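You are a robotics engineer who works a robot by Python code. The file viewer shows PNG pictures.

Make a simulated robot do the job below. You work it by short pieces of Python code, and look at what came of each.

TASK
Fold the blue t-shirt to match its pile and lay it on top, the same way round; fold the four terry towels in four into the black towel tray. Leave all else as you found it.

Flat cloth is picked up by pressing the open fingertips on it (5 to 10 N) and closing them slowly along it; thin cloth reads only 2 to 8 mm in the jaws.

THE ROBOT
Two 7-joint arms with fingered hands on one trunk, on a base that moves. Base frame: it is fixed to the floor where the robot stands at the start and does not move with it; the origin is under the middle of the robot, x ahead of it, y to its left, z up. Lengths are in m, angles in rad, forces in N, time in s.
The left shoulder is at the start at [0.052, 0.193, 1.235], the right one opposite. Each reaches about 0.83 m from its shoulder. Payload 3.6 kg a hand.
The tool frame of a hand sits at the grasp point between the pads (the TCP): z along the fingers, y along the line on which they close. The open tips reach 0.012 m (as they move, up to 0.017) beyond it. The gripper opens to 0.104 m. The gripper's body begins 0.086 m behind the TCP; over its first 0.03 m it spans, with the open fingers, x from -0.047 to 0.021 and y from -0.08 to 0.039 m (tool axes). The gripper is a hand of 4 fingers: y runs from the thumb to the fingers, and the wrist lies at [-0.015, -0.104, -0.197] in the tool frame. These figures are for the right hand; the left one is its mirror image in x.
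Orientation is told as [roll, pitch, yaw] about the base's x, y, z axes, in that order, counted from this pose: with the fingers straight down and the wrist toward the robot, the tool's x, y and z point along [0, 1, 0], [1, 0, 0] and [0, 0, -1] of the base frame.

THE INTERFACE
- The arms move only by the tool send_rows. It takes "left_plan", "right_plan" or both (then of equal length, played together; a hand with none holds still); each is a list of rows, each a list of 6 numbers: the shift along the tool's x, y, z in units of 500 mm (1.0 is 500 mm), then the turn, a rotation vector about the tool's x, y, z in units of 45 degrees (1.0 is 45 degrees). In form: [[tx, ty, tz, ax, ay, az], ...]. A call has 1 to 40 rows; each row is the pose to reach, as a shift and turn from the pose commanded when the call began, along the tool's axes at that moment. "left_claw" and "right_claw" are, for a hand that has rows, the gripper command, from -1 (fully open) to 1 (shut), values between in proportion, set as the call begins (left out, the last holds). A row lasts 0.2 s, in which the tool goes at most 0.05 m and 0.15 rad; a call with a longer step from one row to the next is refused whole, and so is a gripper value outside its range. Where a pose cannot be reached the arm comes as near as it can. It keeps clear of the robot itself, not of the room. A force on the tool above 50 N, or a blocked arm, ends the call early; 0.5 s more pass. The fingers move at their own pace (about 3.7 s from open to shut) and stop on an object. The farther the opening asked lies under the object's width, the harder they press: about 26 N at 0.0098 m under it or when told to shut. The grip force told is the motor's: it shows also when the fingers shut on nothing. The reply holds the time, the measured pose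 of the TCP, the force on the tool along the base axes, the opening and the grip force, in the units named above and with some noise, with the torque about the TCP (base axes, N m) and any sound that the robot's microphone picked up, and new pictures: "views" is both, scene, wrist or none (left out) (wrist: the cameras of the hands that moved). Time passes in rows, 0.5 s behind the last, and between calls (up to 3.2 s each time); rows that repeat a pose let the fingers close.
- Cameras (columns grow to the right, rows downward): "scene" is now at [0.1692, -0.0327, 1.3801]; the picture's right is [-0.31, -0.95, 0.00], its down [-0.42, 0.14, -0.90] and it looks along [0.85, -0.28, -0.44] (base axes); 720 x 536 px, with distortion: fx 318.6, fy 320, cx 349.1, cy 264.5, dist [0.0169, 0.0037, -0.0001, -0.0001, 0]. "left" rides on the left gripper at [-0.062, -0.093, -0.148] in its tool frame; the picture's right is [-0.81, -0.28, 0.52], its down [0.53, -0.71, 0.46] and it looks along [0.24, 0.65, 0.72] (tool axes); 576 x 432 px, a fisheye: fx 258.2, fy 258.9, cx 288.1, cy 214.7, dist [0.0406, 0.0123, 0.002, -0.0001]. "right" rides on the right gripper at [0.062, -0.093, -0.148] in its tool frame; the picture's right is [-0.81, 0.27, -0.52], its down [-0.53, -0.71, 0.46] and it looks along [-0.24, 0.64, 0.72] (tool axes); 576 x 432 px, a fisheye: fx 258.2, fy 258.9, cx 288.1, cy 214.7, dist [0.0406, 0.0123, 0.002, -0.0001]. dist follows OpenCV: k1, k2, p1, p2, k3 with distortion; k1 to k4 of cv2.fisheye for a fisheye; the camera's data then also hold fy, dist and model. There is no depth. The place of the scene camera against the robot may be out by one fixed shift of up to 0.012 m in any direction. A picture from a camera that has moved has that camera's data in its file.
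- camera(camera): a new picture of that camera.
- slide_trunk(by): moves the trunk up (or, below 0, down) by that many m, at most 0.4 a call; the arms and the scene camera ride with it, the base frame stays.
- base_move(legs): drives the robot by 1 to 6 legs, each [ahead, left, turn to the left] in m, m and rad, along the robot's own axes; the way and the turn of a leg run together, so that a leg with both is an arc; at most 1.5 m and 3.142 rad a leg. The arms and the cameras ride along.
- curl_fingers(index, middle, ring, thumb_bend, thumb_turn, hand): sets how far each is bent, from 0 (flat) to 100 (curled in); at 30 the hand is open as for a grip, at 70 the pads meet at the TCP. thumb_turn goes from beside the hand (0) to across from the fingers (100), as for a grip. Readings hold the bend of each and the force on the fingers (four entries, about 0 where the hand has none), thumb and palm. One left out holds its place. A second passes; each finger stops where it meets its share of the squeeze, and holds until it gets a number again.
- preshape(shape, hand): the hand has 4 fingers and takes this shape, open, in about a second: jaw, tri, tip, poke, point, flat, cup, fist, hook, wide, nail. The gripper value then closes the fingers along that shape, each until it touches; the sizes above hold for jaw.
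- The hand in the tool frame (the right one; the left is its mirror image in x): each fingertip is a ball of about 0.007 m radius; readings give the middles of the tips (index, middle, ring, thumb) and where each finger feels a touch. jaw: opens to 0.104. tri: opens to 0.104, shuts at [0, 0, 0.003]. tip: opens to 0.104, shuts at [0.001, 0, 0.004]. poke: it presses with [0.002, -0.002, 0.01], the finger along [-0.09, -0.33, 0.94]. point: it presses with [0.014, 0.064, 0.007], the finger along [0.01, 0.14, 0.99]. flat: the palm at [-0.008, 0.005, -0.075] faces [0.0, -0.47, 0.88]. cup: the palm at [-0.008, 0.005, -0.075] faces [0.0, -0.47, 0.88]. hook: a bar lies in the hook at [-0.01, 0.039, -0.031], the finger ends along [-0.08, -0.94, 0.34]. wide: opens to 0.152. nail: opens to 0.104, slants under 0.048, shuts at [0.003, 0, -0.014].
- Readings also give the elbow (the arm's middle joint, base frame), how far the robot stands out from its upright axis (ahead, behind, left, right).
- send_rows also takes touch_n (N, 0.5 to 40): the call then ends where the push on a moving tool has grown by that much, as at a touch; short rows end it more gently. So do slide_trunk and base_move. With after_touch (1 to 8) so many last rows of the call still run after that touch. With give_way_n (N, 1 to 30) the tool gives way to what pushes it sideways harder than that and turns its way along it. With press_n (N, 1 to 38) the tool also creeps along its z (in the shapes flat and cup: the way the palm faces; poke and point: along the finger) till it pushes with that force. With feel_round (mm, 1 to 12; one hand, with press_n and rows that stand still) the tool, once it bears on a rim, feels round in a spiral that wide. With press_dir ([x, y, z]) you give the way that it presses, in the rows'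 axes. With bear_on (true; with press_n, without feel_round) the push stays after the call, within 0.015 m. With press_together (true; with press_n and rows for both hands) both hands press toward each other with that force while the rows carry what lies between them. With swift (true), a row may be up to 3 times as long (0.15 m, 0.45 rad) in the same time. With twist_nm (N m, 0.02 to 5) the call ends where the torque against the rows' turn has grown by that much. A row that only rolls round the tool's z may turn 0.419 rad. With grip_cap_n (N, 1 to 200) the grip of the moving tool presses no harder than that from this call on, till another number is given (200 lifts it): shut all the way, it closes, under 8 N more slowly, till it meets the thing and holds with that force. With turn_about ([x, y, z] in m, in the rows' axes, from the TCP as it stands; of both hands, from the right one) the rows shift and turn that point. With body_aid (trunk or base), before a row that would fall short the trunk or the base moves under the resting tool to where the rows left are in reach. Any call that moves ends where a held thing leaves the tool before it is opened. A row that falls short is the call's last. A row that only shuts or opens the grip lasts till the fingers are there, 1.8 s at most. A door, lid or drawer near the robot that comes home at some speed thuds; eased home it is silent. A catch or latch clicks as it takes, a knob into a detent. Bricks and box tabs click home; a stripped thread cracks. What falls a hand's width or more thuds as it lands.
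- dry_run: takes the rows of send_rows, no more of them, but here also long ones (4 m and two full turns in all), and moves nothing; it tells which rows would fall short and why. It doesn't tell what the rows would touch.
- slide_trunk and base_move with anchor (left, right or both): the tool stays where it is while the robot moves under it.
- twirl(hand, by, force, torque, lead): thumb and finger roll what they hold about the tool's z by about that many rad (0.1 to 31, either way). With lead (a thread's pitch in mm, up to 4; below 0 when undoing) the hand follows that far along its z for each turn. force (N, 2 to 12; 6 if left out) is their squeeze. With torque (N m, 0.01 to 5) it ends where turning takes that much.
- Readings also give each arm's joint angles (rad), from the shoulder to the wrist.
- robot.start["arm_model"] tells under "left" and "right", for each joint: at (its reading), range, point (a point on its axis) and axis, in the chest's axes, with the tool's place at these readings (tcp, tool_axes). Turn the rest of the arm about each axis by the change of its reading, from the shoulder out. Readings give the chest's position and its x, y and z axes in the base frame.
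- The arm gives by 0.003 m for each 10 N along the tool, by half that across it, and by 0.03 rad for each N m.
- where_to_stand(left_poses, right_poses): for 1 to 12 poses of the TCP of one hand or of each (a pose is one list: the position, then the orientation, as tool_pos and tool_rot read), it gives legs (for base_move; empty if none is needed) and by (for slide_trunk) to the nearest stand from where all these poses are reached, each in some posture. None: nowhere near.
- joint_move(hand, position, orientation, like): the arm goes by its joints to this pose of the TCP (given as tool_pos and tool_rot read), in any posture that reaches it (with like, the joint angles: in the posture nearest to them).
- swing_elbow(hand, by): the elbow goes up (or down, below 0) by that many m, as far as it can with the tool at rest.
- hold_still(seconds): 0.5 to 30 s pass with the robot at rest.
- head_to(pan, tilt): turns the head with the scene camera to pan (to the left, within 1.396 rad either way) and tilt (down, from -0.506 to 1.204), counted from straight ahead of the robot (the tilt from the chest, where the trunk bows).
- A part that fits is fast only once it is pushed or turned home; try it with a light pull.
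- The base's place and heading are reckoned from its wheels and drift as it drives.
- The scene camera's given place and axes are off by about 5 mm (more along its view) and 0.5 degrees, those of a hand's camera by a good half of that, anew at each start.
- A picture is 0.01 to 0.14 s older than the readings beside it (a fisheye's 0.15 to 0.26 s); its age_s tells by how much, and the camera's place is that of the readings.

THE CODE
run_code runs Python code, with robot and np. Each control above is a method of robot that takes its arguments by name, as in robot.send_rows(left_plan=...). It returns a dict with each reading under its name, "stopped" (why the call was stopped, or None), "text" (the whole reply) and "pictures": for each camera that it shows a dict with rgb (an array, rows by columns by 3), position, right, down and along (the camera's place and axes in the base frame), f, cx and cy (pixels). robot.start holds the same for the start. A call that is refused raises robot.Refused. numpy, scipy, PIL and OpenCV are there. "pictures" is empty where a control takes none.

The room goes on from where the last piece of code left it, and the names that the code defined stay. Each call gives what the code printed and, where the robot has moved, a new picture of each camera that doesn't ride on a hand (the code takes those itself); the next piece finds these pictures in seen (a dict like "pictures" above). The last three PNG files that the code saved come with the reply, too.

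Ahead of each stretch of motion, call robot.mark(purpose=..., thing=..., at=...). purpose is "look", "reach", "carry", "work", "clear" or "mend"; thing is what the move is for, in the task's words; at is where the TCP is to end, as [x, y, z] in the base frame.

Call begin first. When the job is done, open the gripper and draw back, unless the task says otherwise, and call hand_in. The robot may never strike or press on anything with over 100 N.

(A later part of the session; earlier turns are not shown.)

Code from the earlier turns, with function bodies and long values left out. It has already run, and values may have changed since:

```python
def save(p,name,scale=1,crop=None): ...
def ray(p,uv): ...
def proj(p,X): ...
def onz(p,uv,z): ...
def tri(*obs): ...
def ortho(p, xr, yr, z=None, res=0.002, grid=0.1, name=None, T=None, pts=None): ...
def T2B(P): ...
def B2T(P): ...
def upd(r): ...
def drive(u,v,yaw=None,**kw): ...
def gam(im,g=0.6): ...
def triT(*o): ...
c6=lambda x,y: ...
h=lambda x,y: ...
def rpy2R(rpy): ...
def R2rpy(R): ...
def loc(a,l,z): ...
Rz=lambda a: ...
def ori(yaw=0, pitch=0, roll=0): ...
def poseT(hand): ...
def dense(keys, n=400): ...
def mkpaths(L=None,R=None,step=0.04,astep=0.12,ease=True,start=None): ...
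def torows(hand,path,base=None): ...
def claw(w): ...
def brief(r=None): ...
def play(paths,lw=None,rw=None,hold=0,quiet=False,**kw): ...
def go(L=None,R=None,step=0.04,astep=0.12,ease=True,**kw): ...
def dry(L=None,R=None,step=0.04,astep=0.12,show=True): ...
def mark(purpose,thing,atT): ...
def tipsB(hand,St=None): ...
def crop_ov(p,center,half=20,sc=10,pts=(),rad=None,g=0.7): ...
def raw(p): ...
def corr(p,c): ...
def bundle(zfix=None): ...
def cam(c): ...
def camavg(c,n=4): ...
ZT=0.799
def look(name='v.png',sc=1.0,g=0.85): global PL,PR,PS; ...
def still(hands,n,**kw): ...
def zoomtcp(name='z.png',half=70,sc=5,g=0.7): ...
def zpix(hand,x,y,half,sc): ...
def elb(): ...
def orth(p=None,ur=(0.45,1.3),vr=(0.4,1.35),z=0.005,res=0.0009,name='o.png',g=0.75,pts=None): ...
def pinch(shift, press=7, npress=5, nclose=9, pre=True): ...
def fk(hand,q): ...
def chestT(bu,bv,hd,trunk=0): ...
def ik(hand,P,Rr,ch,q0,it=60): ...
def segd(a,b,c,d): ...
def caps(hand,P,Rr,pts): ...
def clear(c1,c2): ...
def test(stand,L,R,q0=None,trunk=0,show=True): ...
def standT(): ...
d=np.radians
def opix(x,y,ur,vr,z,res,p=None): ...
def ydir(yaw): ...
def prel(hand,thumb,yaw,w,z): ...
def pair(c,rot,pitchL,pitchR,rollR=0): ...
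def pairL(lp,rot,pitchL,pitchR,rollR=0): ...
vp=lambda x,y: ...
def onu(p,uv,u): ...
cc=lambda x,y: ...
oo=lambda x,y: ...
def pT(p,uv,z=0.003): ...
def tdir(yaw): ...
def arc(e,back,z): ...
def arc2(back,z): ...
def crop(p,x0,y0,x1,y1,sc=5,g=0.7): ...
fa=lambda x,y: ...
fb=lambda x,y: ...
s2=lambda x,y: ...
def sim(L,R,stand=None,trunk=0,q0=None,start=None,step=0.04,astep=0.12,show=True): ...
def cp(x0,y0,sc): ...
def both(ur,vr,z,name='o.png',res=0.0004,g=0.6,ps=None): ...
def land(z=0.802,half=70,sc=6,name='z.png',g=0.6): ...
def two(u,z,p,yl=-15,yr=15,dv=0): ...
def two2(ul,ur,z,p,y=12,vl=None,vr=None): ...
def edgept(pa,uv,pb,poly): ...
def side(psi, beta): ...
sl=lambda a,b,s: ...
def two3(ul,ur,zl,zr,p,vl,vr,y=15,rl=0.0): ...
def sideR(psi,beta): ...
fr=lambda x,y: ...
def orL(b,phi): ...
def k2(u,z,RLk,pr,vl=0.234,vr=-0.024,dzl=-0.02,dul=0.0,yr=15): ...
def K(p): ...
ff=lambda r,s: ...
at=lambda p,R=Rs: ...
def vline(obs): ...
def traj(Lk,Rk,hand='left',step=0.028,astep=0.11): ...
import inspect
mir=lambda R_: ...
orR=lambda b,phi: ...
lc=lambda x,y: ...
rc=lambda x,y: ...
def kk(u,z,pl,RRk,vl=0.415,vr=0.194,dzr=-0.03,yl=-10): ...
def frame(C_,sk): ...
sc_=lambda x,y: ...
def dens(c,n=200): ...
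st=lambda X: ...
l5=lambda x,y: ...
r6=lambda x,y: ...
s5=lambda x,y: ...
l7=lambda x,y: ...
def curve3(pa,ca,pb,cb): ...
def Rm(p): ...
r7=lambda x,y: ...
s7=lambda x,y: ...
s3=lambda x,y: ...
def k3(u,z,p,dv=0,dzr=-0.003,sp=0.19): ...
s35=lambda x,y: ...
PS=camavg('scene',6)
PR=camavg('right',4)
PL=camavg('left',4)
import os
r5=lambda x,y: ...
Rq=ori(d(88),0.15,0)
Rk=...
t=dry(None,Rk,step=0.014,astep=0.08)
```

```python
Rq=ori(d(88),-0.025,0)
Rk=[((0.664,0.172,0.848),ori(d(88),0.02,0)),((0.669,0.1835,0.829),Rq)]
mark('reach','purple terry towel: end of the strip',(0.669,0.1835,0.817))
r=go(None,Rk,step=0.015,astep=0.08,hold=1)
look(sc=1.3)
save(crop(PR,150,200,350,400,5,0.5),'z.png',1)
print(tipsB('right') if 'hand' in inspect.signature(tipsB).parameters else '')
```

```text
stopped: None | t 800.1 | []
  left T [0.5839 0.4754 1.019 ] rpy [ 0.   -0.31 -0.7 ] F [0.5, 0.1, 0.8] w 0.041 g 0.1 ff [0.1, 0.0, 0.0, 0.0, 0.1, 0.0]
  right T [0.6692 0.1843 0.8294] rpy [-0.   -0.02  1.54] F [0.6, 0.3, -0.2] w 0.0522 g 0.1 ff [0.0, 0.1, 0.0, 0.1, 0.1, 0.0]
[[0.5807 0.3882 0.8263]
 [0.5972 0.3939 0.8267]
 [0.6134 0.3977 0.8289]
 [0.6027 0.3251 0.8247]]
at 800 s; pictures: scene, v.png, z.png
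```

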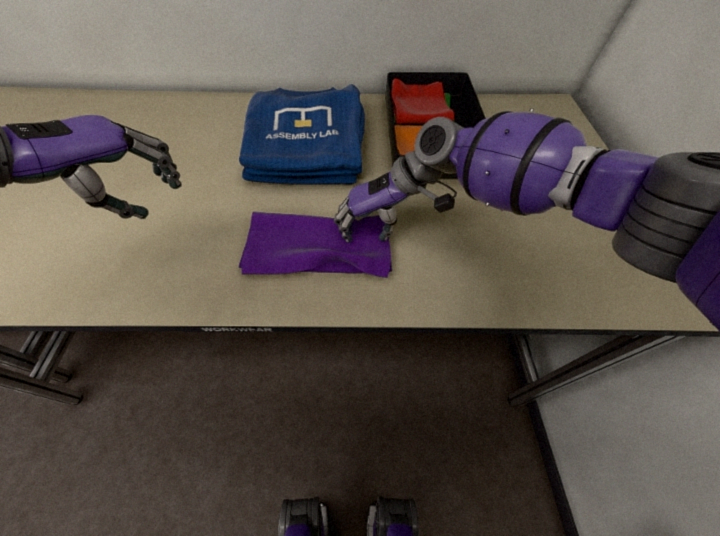

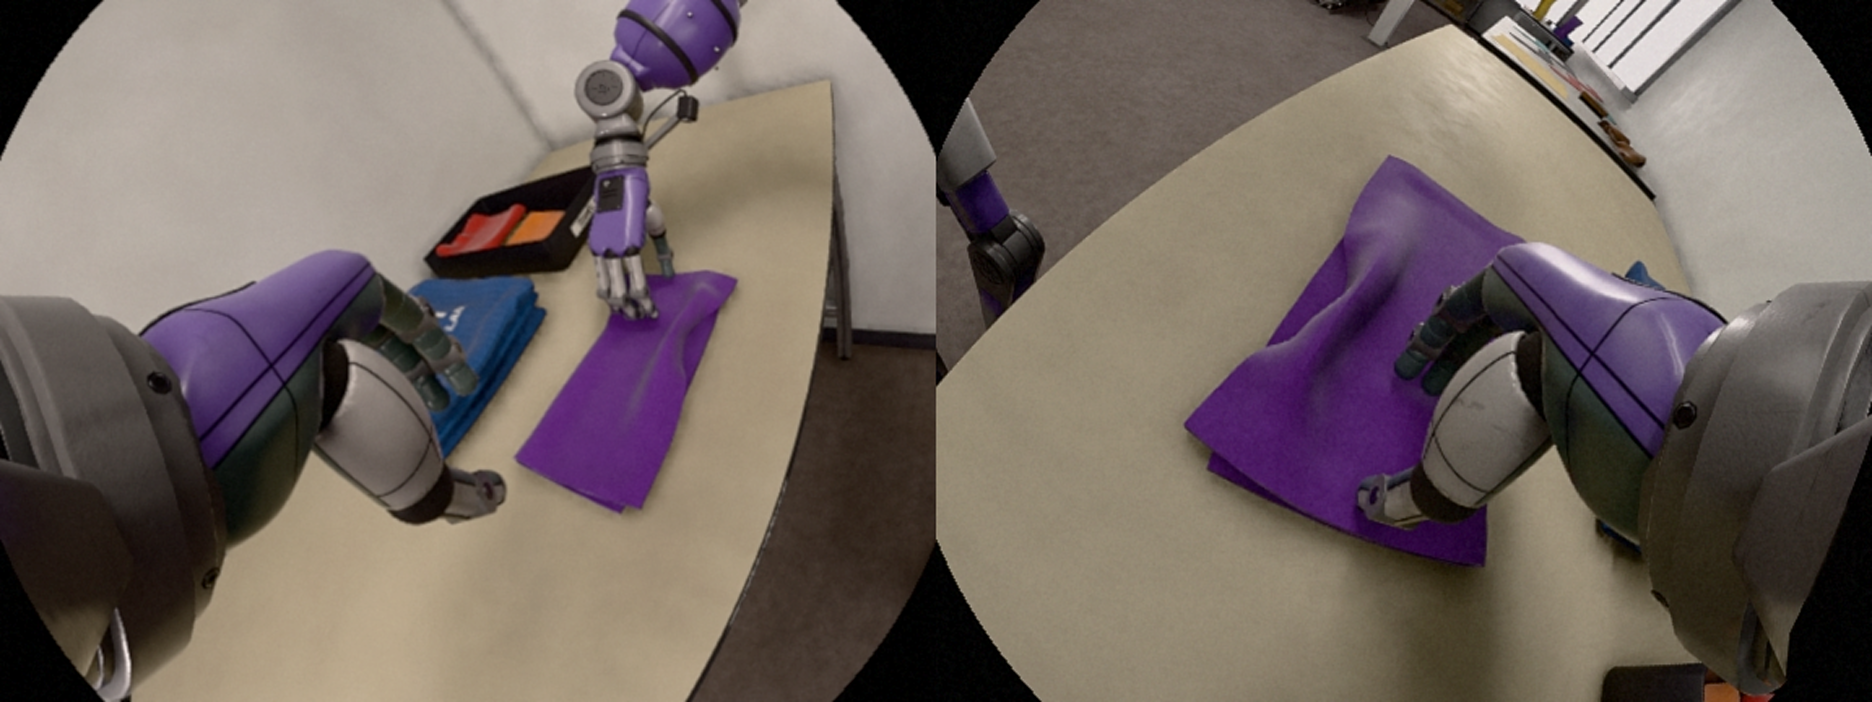

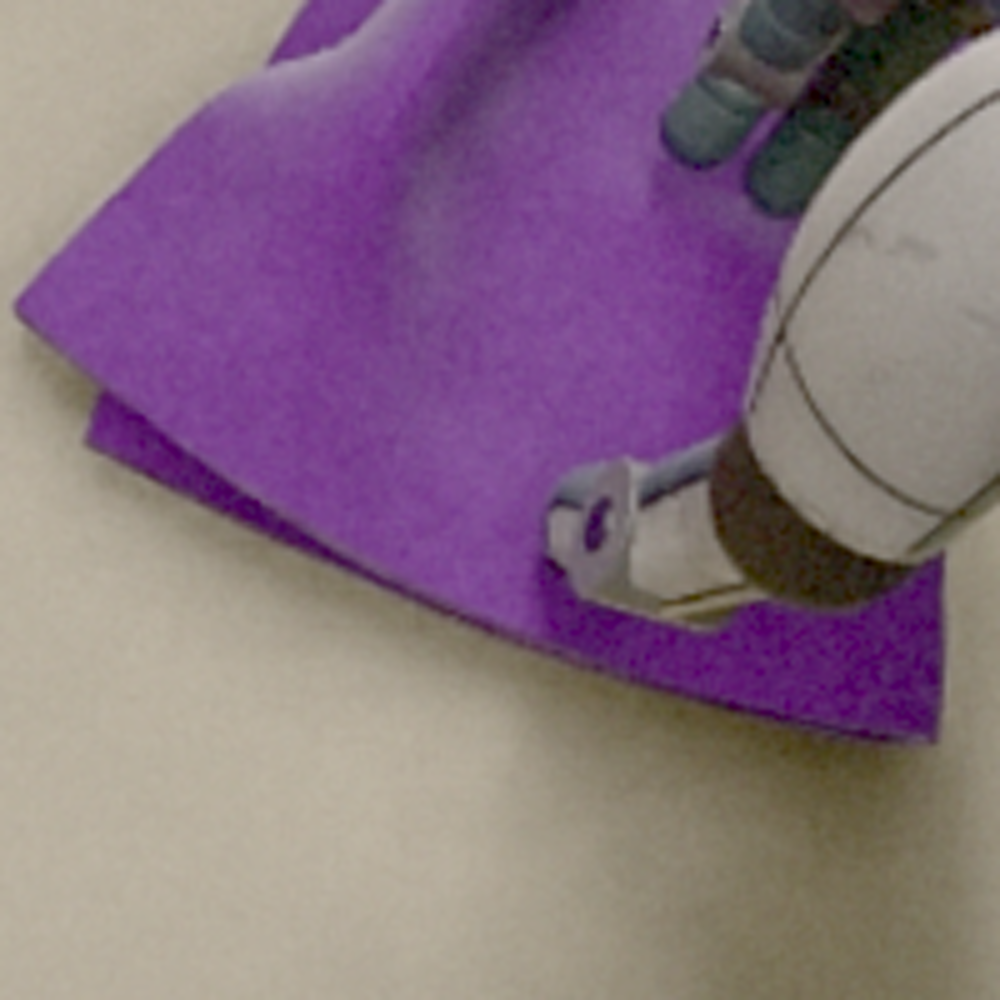

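```python
print(B2T(tipsB('right')[3]), pT(PR,(150+545/5,200+655/5),0.002), pT(PR,(150+545/5,200+640/5),0.009))
r=pinch({'right':(0,0,0)},press=7,npress=8,nclose=11)
look(sc=1.3)
save(crop(PR,150,200,380,400,5,0.5),'z.png',1)
```

```text
[0.668  0.1505 0.8247] [0.6762 0.1389 0.801 ] [0.6726 0.1389 0.808 ]
stopped: None | t 801.9 | []
  left T [0.5834 0.4753 1.0189] rpy [ 0.   -0.31 -0.7 ] F [0.5, 0.1, 0.6] w 0.041 g 0.0 ff [0.0, 0.0, 0.0, 0.0, 0.1, 0.1]
  right T [0.6694 0.1848 0.8177] rpy [-0.   -0.02  1.54] F [-0.8, -0.5, 7.2] w 0.0522 g 0.0 ff [0.0, 0.0, 0.1, 0.0, 0.1, 0.0]
stopped: None | t 806.5 | []
  left T [0.5835 0.4754 1.0192] rpy [ 0.   -0.31 -0.7 ] F [0.5, 0.0, 0.5] w 0.041 g 0.0 ff [0.0, 0.0, 0.0, 0.0, 0.1, 0.1]
  right T [0.6695 0.185  0.8183] rpy [-0.01 -0.02  1.54] F [0.0, 0.5, 7.4] w 0.0 g 26.4 ff [0.0, 0.1, 0.0, 0.0, 0.0, 0.0]
at 807 s; pictures: scene, v.png, z.png
```

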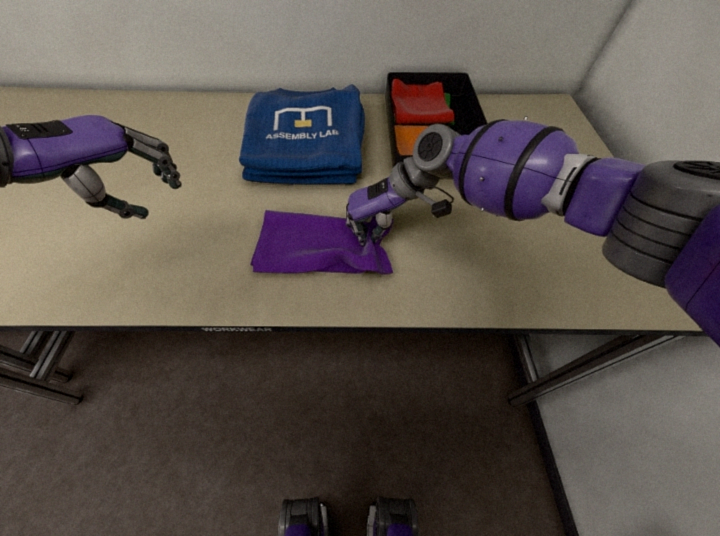

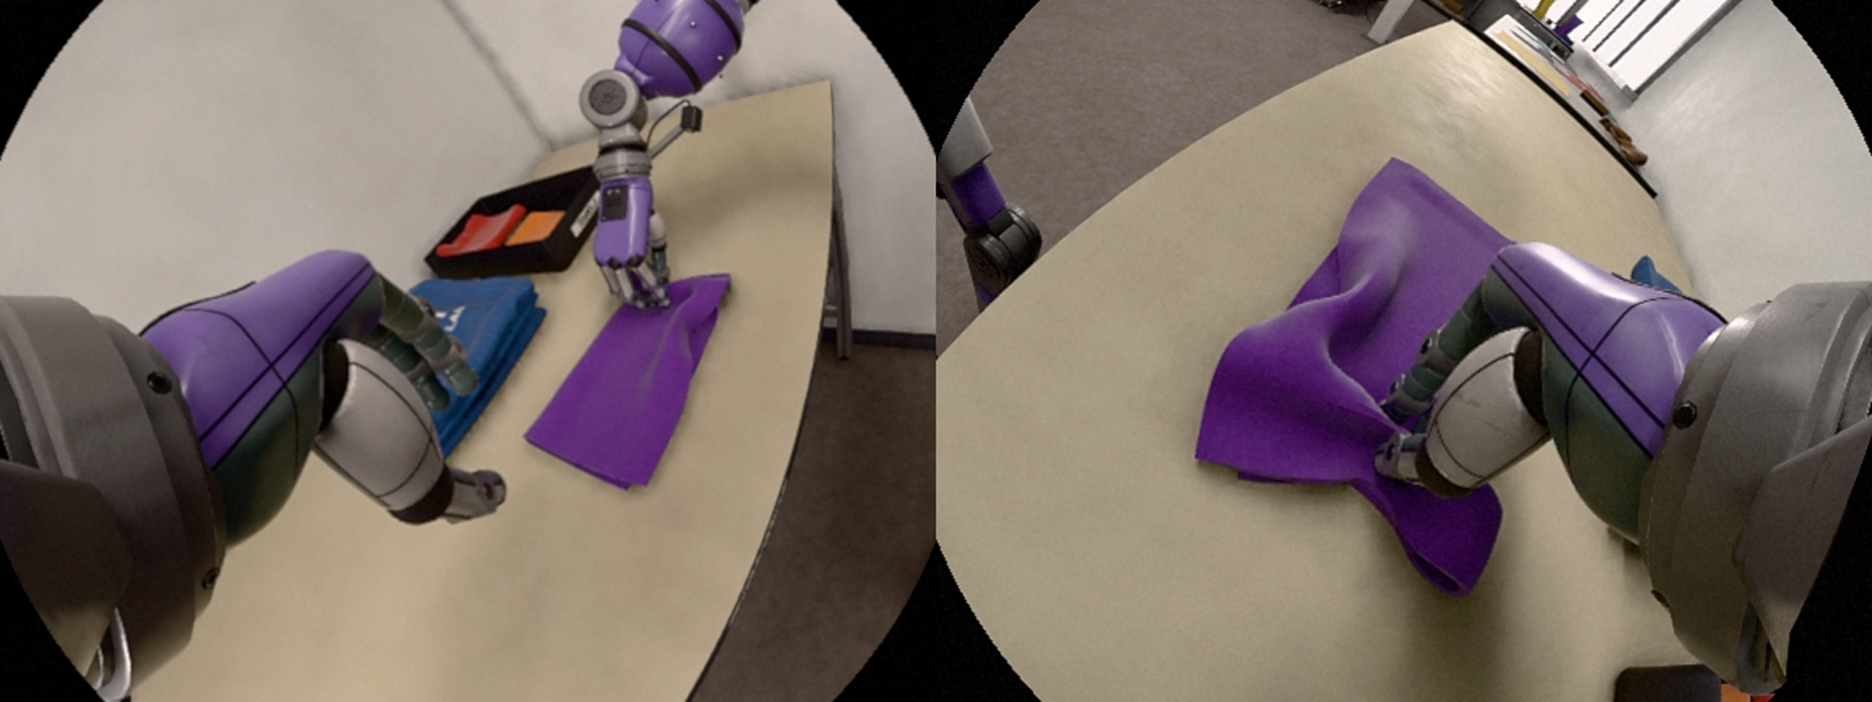

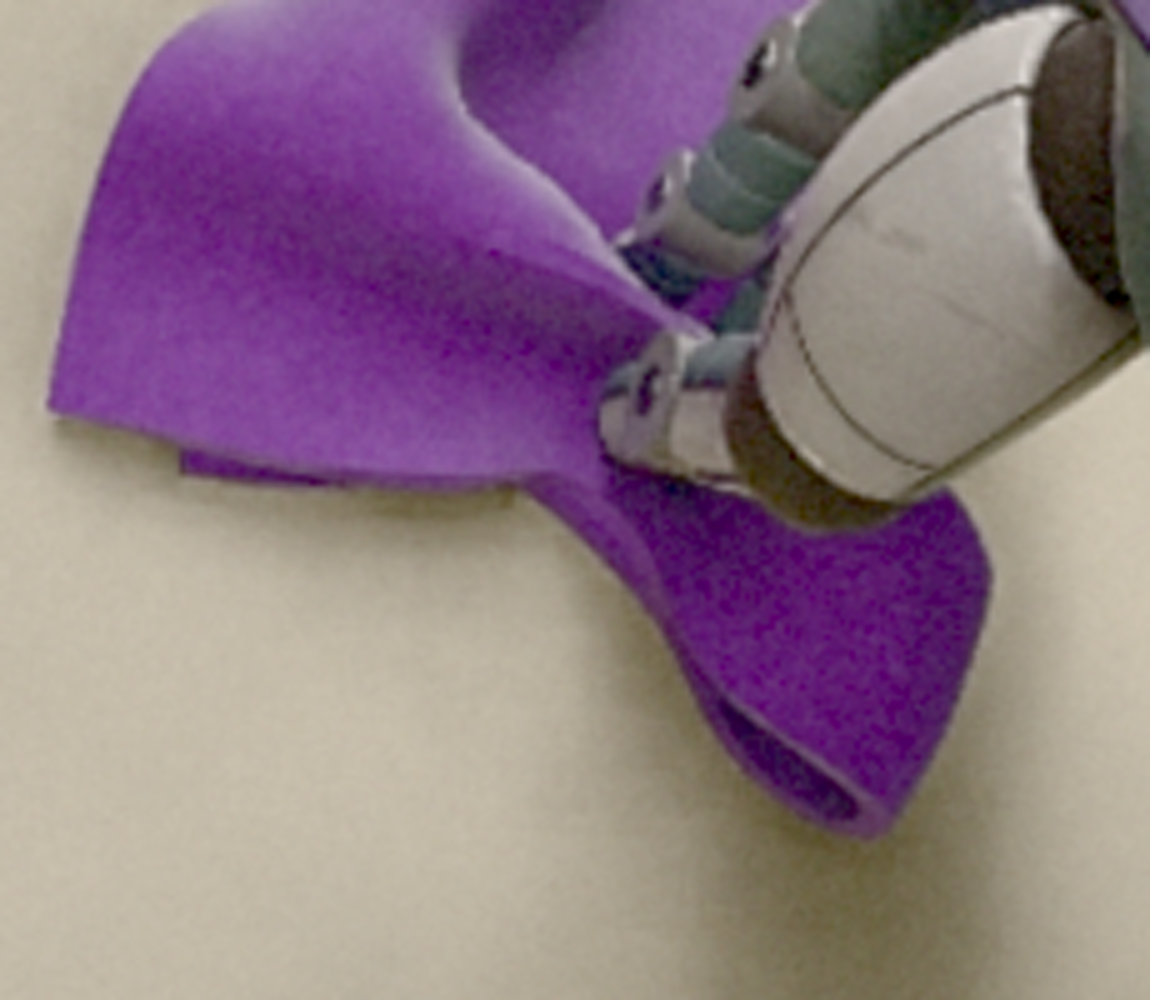

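```python
R8=[((0.669,0.191,0.845),Rq),((0.668,0.212,0.895),ori(d(85),-0.08)),((0.665,0.255,0.97),ori(d(76),-0.15)),((0.66,0.272,1.04),ori(d(62),-0.2)),((0.645,0.235,1.09),ori(d(42),-0.22)),((0.61,0.13,1.105),ori(d(18),-0.22)),((0.582,0.02,1.105),ori(0,-0.22))]
sim(None,R8,step=0.032,astep=0.11); t=dry(None,R8,step=0.032,astep=0.11)
if 'every row' in t:
    mark('carry','purple terry towel',(0.814,0.02,1.105))
    r=go(None,R8,step=0.032,astep=0.11)
    look(sc=1.3)
```

```text
sim: max err [0.0002 0.0001] min clear 0.165 min elbow z [1.2273 1.1204] R elbow v min -0.25 j4 max [2.15 2.45] q end [ 1.5  1.6 -1.3  2.1  1.6 -0.5 -0.2] [ 2.2  1.2 -1.7  2.5  0.9 -1.3  1.3]
20 rows: every row is in reach
stopped: None | t 811.0 | []
  left T [0.5839 0.4754 1.019 ] rpy [ 0.   -0.31 -0.7 ] F [0.3, 0.1, 0.5] w 0.041 g 0.0 ff [0.1, 0.0, 0.0, 0.1, 0.1, 0.0]
  right T [0.5819 0.019  1.1021] rpy [-0.   -0.22 -0.  ] F [0.4, 0.5, -0.7] w 0.0 g 26.0 ff [0.0, 0.1, 0.1, 0.1, 0.0, 0.0]
at 814 s; pictures: scene, v.png
```

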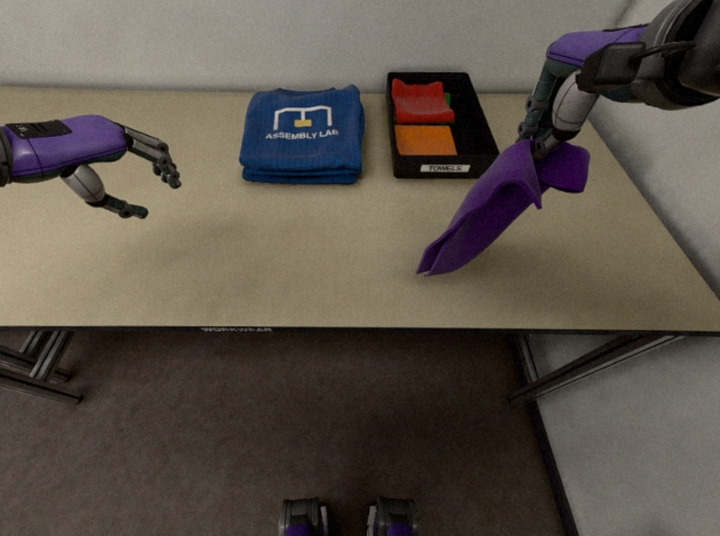

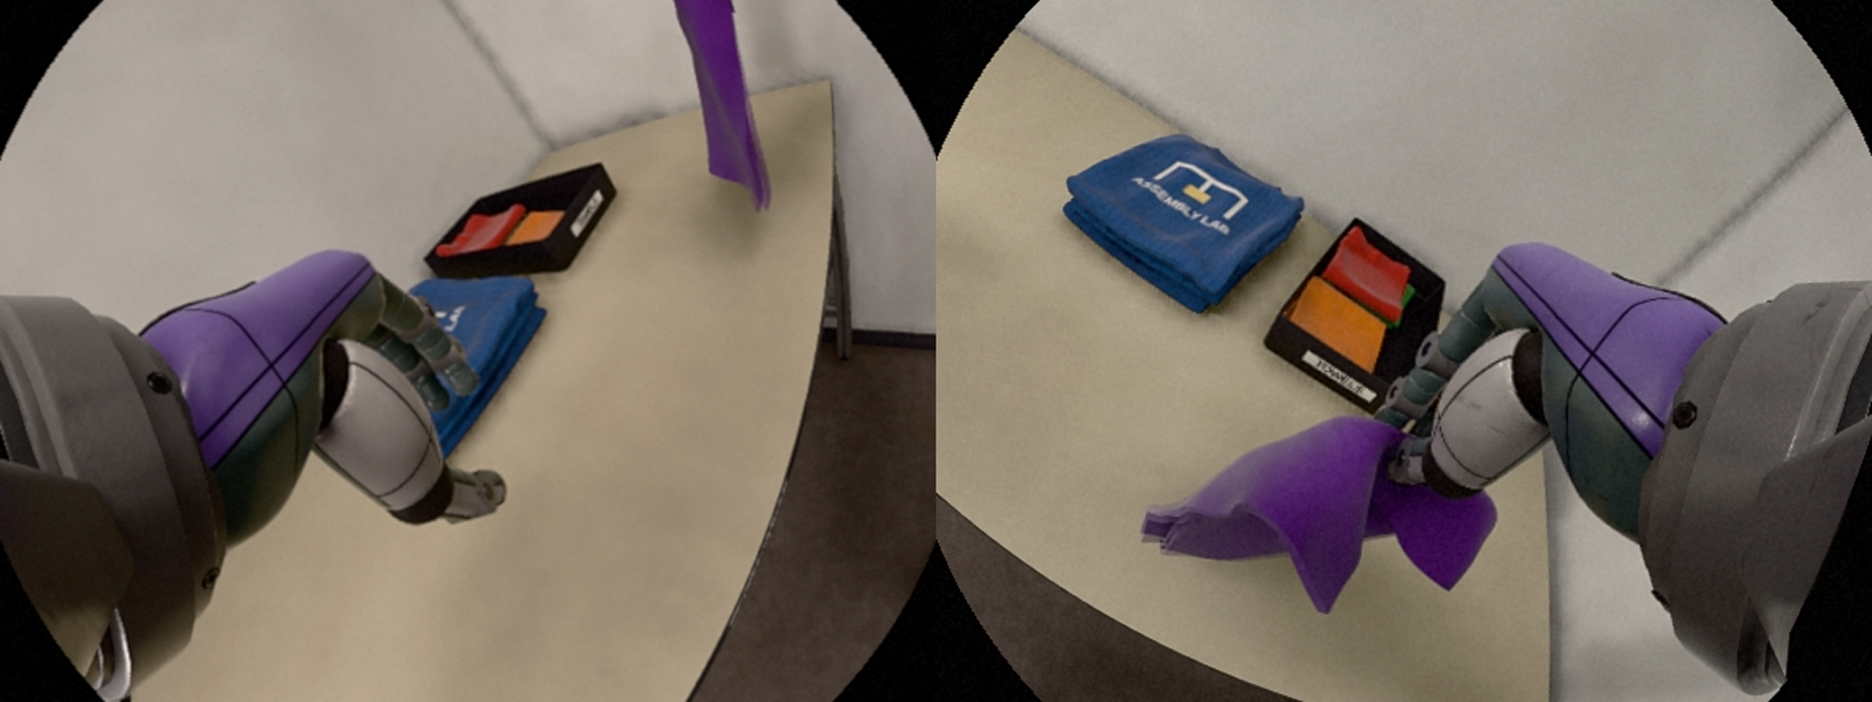

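```python
print('open corner',triT((PS,(418,273)),(PL,lc(762,209)),(PR,rc(1143,527))))
dd=B2T(ray(PL,lc(711,173)))[0]; o=B2T(PL['position'])
for v in (0.02,0,-0.02,-0.04,-0.06):
    X=o+dd*(v-o[1])/dd[1]; print(np.round(X,3),np.round(proj(PS,T2B(X))[0],1),np.round(proj(PR,T2B(X))[0]*1.625+[936,0]))
save(np.hstack([crop(PS,400,170,540,290,7,0.5),crop(PL,400,30,500,150,7,0.5)]),'s.png',1)
```

```text
open corner (array([0.5559, 0.1045, 0.869 ]), [[-1.0, -0.4], [-1.4, -0.3], [-0.1, 2.8]])
[0.629 0.02  0.875] [459.7 236.1] [1268.  507.]
[0.636 0.    0.865] [468.2 236.5] [1286.  514.]
[ 0.644 -0.02   0.854] [476.3 236.8] [1302.  520.]
[ 0.651 -0.04   0.844] [484.  237.1] [1318.  525.]
[ 0.659 -0.06   0.833] [491.5 237.3] [1332.  530.]
at 814 s; pictures: s.png
```

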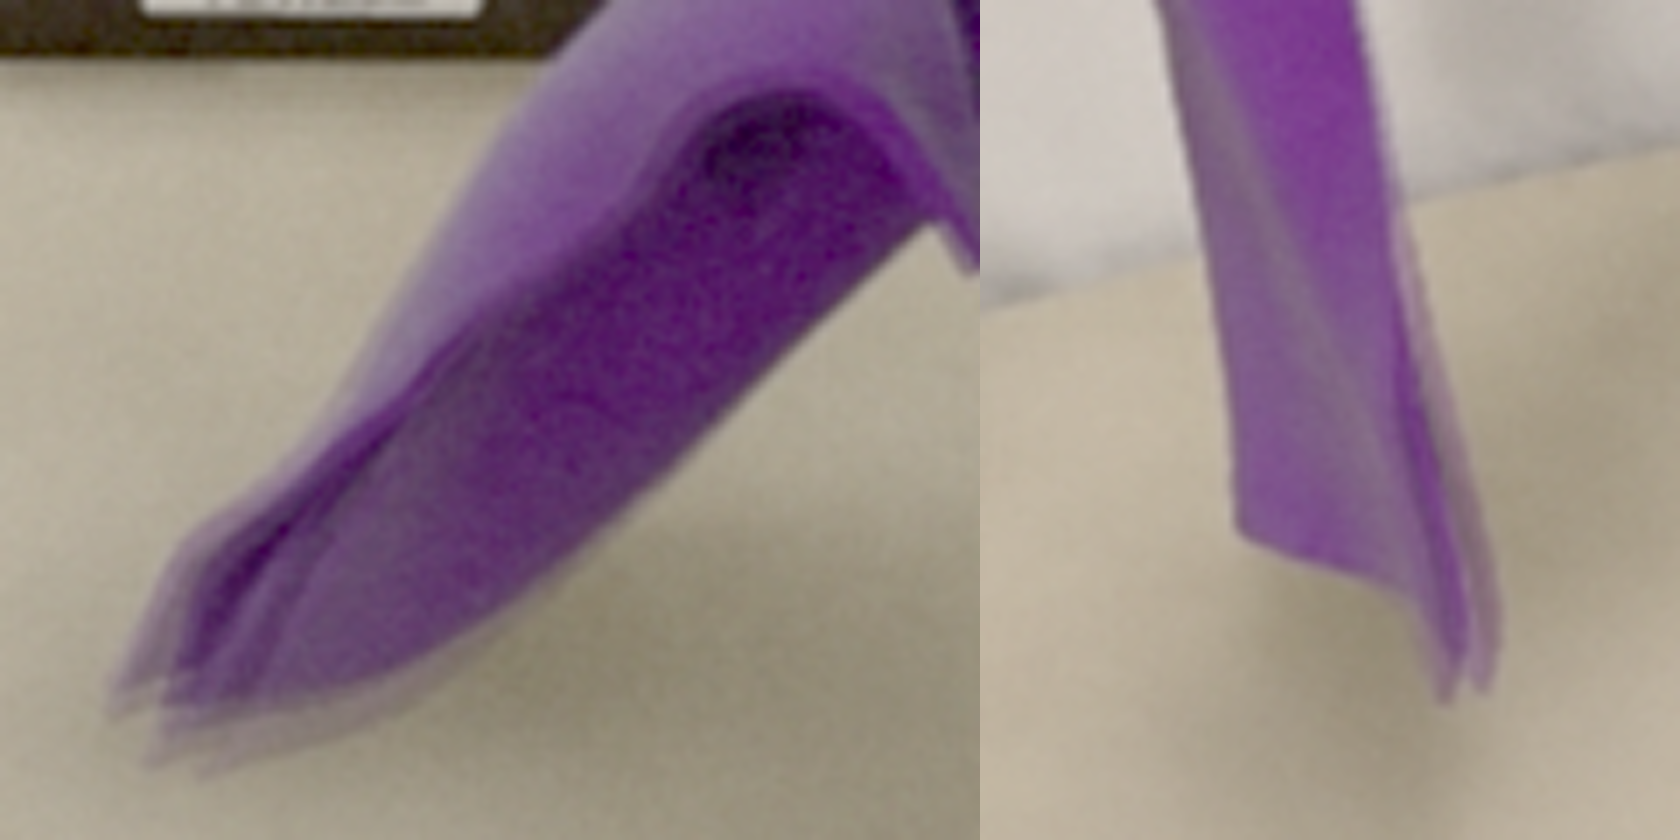

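```python
Rk=[((0.582,0.002,1.072),ori(d(-6),-0.2))]
t=dry(None,Rk,step=0.02,astep=0.08)
if 'every row' in t:
    mark('carry','purple terry towel',(0.815,0.002,1.072))
    r=go(None,Rk,step=0.02,astep=0.08)
    drive(0.362,0.222); brief(); elb()
    look(sc=1.3)
    save(np.hstack([crop(PS,390,140,560,300,5,0.55),crop(PL,330,30,500,190,5,0.55)]),'s.png',1)
```

```text
3 rows: every row is in reach
stopped: None | t 814.7 | []
  left T [0.5839 0.4753 1.0192] rpy [ 0.   -0.31 -0.7 ] F [0.3, 0.2, 0.6] w 0.041 g 0.1 ff [0.0, 0.0, 0.0, 0.0, 0.0, 0.0]
  right T [0.5821 0.002  1.0714] rpy [ 0.  -0.2 -0.1] F [0.2, 0.1, -0.5] w 0.0 g 25.7 ff [0.0, 0.2, 0.1, 0.1, 0.0, 0.0]
leg [ 0.234 -0.002  0.009] stopped None now T [0.3634 0.2196] 0.274
  left T [0.817  0.4752 1.0187] rpy [ 0.   -0.31 -0.7 ] F [0.4, -0.1, 0.5] w 0.041 g 0.1 ff [0.1, 0.1, 0.1, 0.1, 0.1, 0.1]
  right T [0.8171 0.0021 1.0713] rpy [ 0.01 -0.2  -0.1 ] F [0.0, 0.1, -0.8] w 0.0 g 25.6 ff [0.1, 0.1, 0.0, 0.1, 0.0, 0.1]
  elbows T [0.4519 0.724  1.222 ] [ 0.5419 -0.2566  1.253 ]
at 820 s; pictures: scene, v.png, s.png
```

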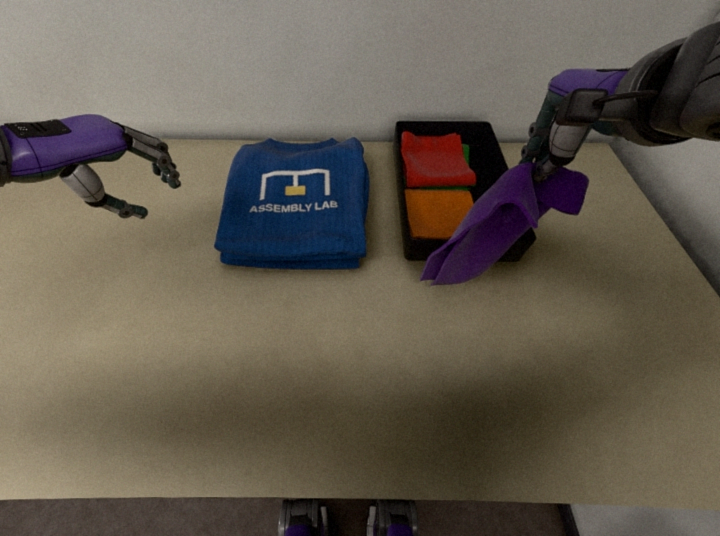

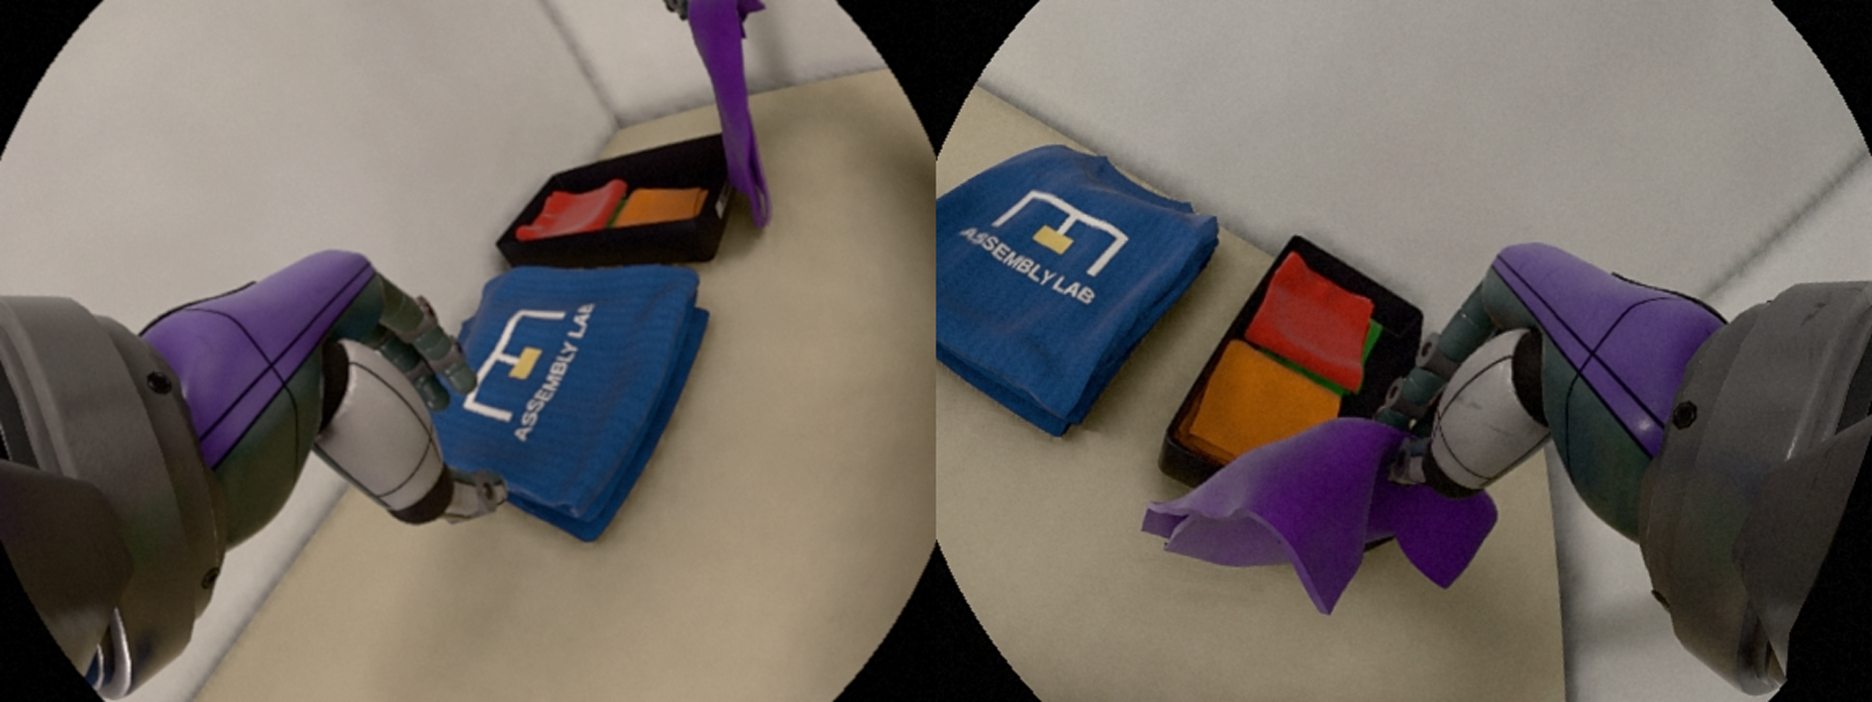

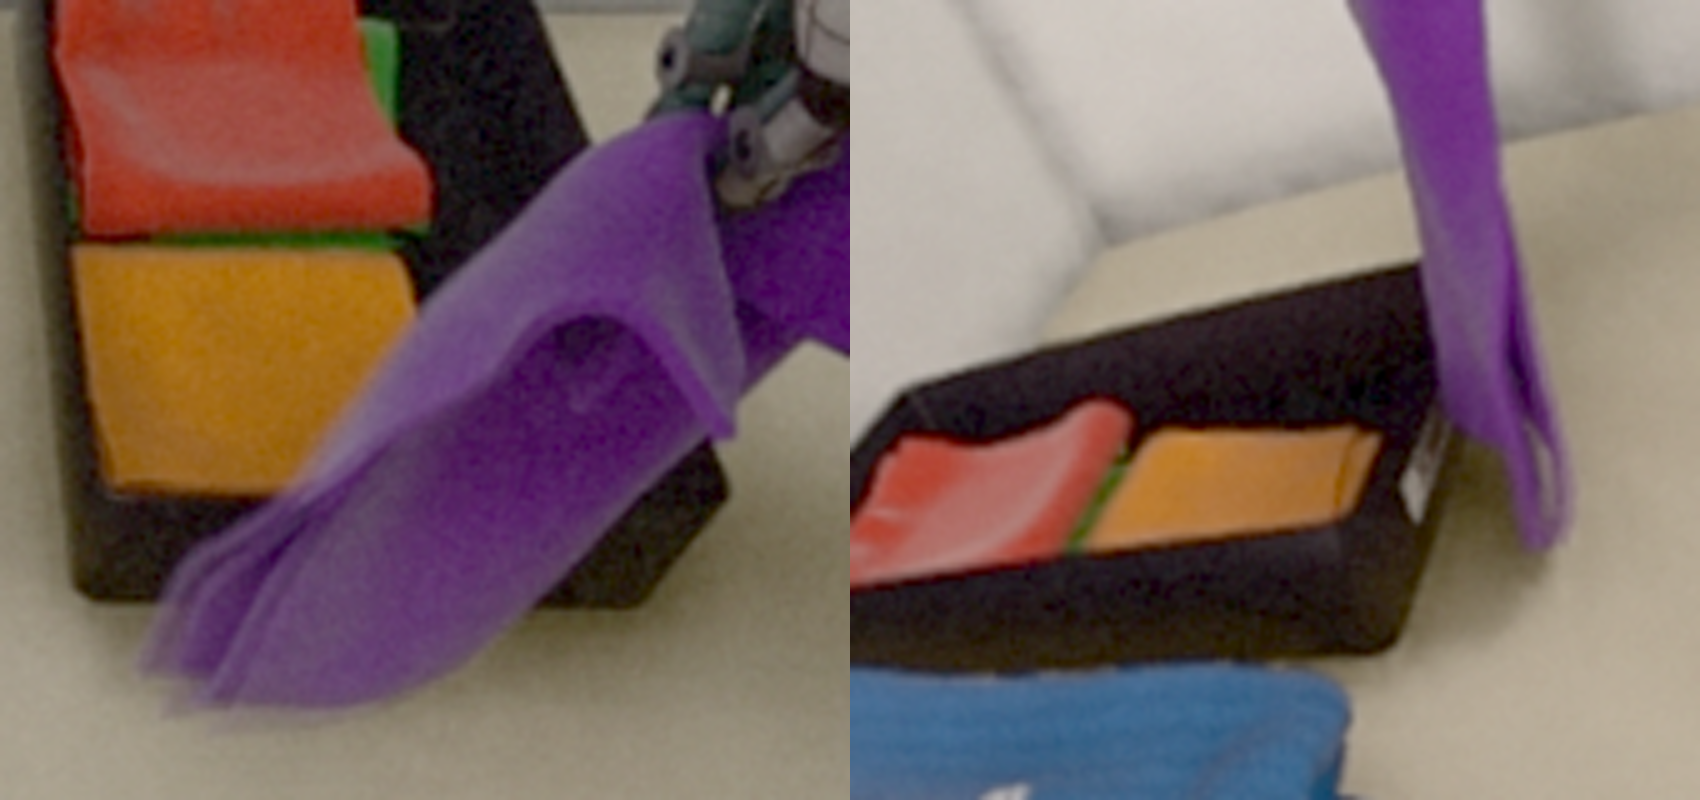

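```python
Rk=[((0.868,0.006,1.068),ori(d(-6),-0.16)),((0.918,0.009,1.054),ori(d(-5),-0.12)),((0.965,0.009,1.022),ori(d(-4),-0.08))]
t=dry(None,Rk,step=0.018,astep=0.08)
if 'every row' in t:
    mark('work','purple terry towel: second fold in the tray',(1.05,0.009,0.945))
    r=go(None,Rk,step=0.018,astep=0.08)
    look(sc=1.3)
    save(np.hstack([crop(PS,390,120,560,280,5,0.55),crop(PL,300,30,470,190,5,0.55)]),'s.png',1)
```

```text
10 rows: every row is in reach
stopped: None | t 822.0 | []
  left T [0.8169 0.4749 1.0191] rpy [ 0.   -0.31 -0.7 ] F [0.4, 0.1, 0.5] w 0.041 g 0.0 ff [0.0, 0.0, 0.0, 0.1, 0.0, 0.1]
  right T [0.9651 0.0091 1.0223] rpy [-0.   -0.08 -0.07] F [-0.1, 0.4, -0.6] w 0.0 g 25.7 ff [0.0, 0.0, 0.0, 0.0, 0.0, 0.1]
at 822 s; pictures: scene, v.png, s.png
```

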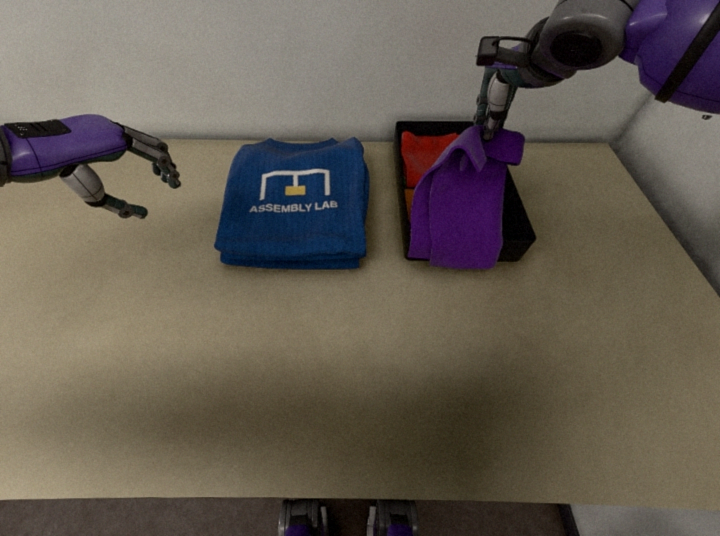

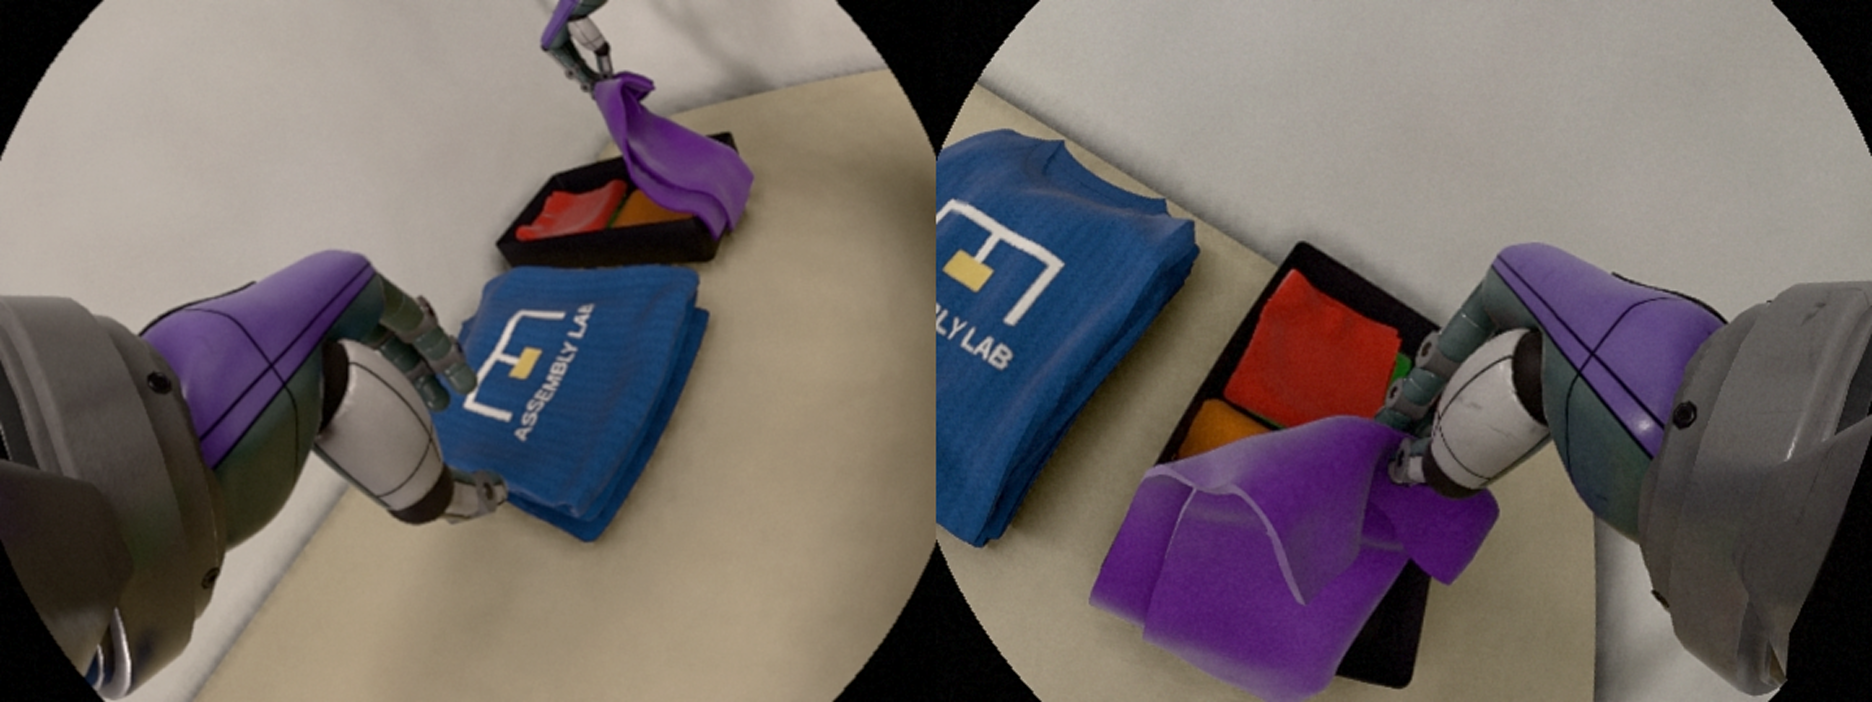

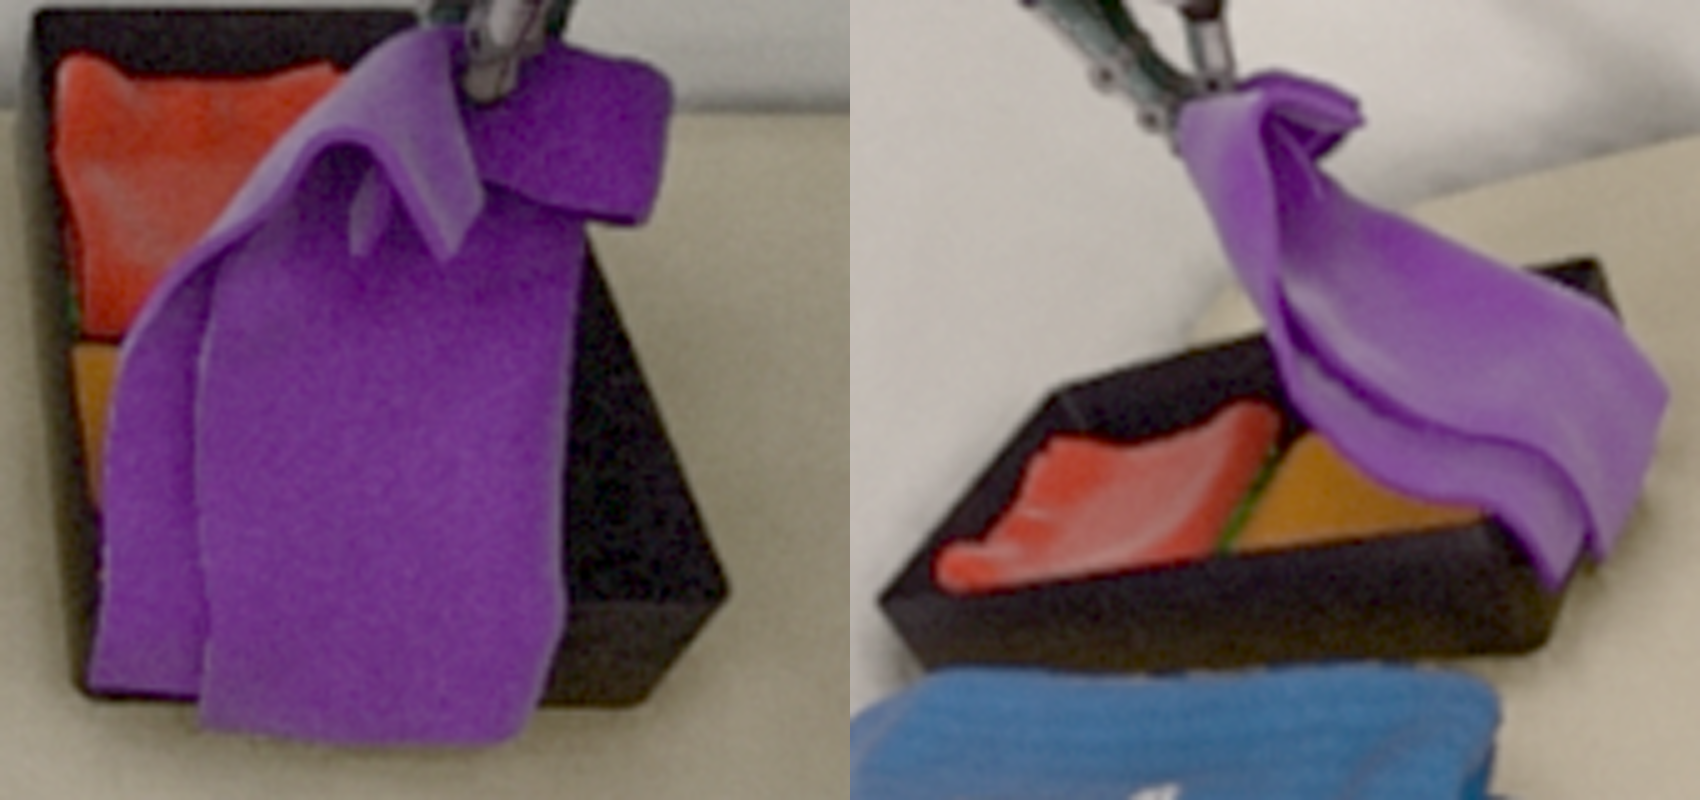

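```python
s5=lambda x,y:(390+x/5,120+y/5); l5=lambda x,y:(300+(x-850)/5,30+y/5)
print('under corner',triT((PS,s5(90,688)),(PR,rc(1090,602)),(PL,l5(1552,590))))
print('upper corner',triT((PS,s5(202,726)),(PR,rc(1143,636)),(PL,l5(1600,560))))
print('fold end',triT((PS,s5(525,738)),(PR,rc(1305,698)),(PL,l5(1668,395))))
print('top corners',triT((PS,s5(445,262)),(PR,rc(1303,603))), pT(PS,s5(357,256),0.17))
print('under edge'); E=curve3(PS,[s5(*p) for p in [(100,580),(105,450),(125,350),(190,255)]],PL,[l5(*p) for p in [(1552,590),(1490,512),(1400,490),(1330,445),(1285,380),(1275,290),(1272,200),(1262,120)]])
print('upper edge'); E=curve3(PS,[s5(*p) for p in [(205,600),(197,450),(203,350),(215,270)]],PL,[l5(*p) for p in [(1600,560),(1580,490),(1530,442),(1450,432),(1370,400),(1310,340),(1282,290)]])
print('rim',triT((PS,s5(731,590)),(PL,l5(1594,258)),(PR,rc(1410,686))), triT((PS,s5(33,10)),(PL,l5(878,600)),(PR,rc(1299,241))))
```

```text
under corner (array([0.8484, 0.1088, 0.8337]), [[-0.5, -1.1], [0.7, -0.0], [1.2, 0.2]])
upper corner (array([0.8418, 0.0661, 0.8167]), [[-1.5, -0.7], [1.8, -0.1], [1.2, -0.3]])
fold end (array([ 0.8338, -0.0591,  0.8173]), [[1.2, 0.1], [-1.5, -0.4], [-0.3, -0.0]])
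top corners (array([0.8844, 0.0236, 0.9992]), [[-0.1, 0.0], [0.3, 0.1]]) [0.9236 0.033  0.969 ]
under edge
[0.866 0.108 0.873] 0.1 20
[0.907 0.106 0.895] 0.5 44
[0.925 0.102 0.927] 0.3 63
[0.917 0.09  0.975] 0.0 89
upper edge
[0.853 0.074 0.877] 0.3 36
[0.901 0.075 0.901] 0.3 73
[0.92  0.076 0.932] 0.3 98
[0.923 0.079 0.964] 0.3 119
rim (array([ 0.8633, -0.119 ,  0.867 ]), [[-0.2, 0.7], [0.3, -0.8], [-0.5, -1.9]]) (array([1.2215, 0.1017, 0.8691]), [[-0.0, 0.1], [-0.6, -0.2], [-0.2, 0.9]])
at 822 s; pictures: none, as the robot has not moved
```

```python
Rq=ori(d(-4),-0.08)
Rk=[((0.962,-0.05,1.022),Rq)]
t=dry(None,Rk,step=0.015,astep=0.08)
if 'every row' in t:
    mark('work','purple terry towel: even the layers',(0.965,-0.008,1.022))
    r=go(None,Rk,step=0.015,astep=0.08)
    PS=camavg('scene',2); a1=crop(PS,390,120,560,280,5,0.55)
    r=go(None,[((0.965,-0.006,1.022),Rq)],step=0.012,astep=0.08)
    look(sc=1.3)
    save(np.hstack([a1,crop(PS,390,120,560,280,5,0.55)]),'s.png',1)
```

```text
5 rows: every row is in reach
stopped: None | t 823.8 | []
  left T [0.8169 0.475  1.0189] rpy [ 0.   -0.31 -0.7 ] F [0.4, 0.0, 0.6] w 0.041 g 0.0 ff [0.1, 0.0, 0.0, 0.0, 0.1, 0.0]
  right T [ 0.9614 -0.0502  1.022 ] rpy [-0.   -0.07 -0.07] F [0.1, 0.5, -0.7] w 0.0 g 26.3 ff [0.0, 0.0, 0.0, 0.1, 0.0, 0.0]
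stopped: None | t 825.3 | []
  left T [0.817  0.4751 1.0184] rpy [ 0.   -0.31 -0.7 ] F [0.4, -0.1, 0.4] w 0.041 g 0.0 ff [0.0, 0.1, 0.0, 0.0, 0.0, 0.0]
  right T [ 0.9659 -0.0059  1.0216] rpy [ 0.   -0.08 -0.06] F [0.5, -0.1, -0.6] w 0.0 g 26.0 ff [0.1, 0.0, 0.0, 0.0, 0.1, 0.0]
at 826 s; pictures: scene, v.png, s.png
```

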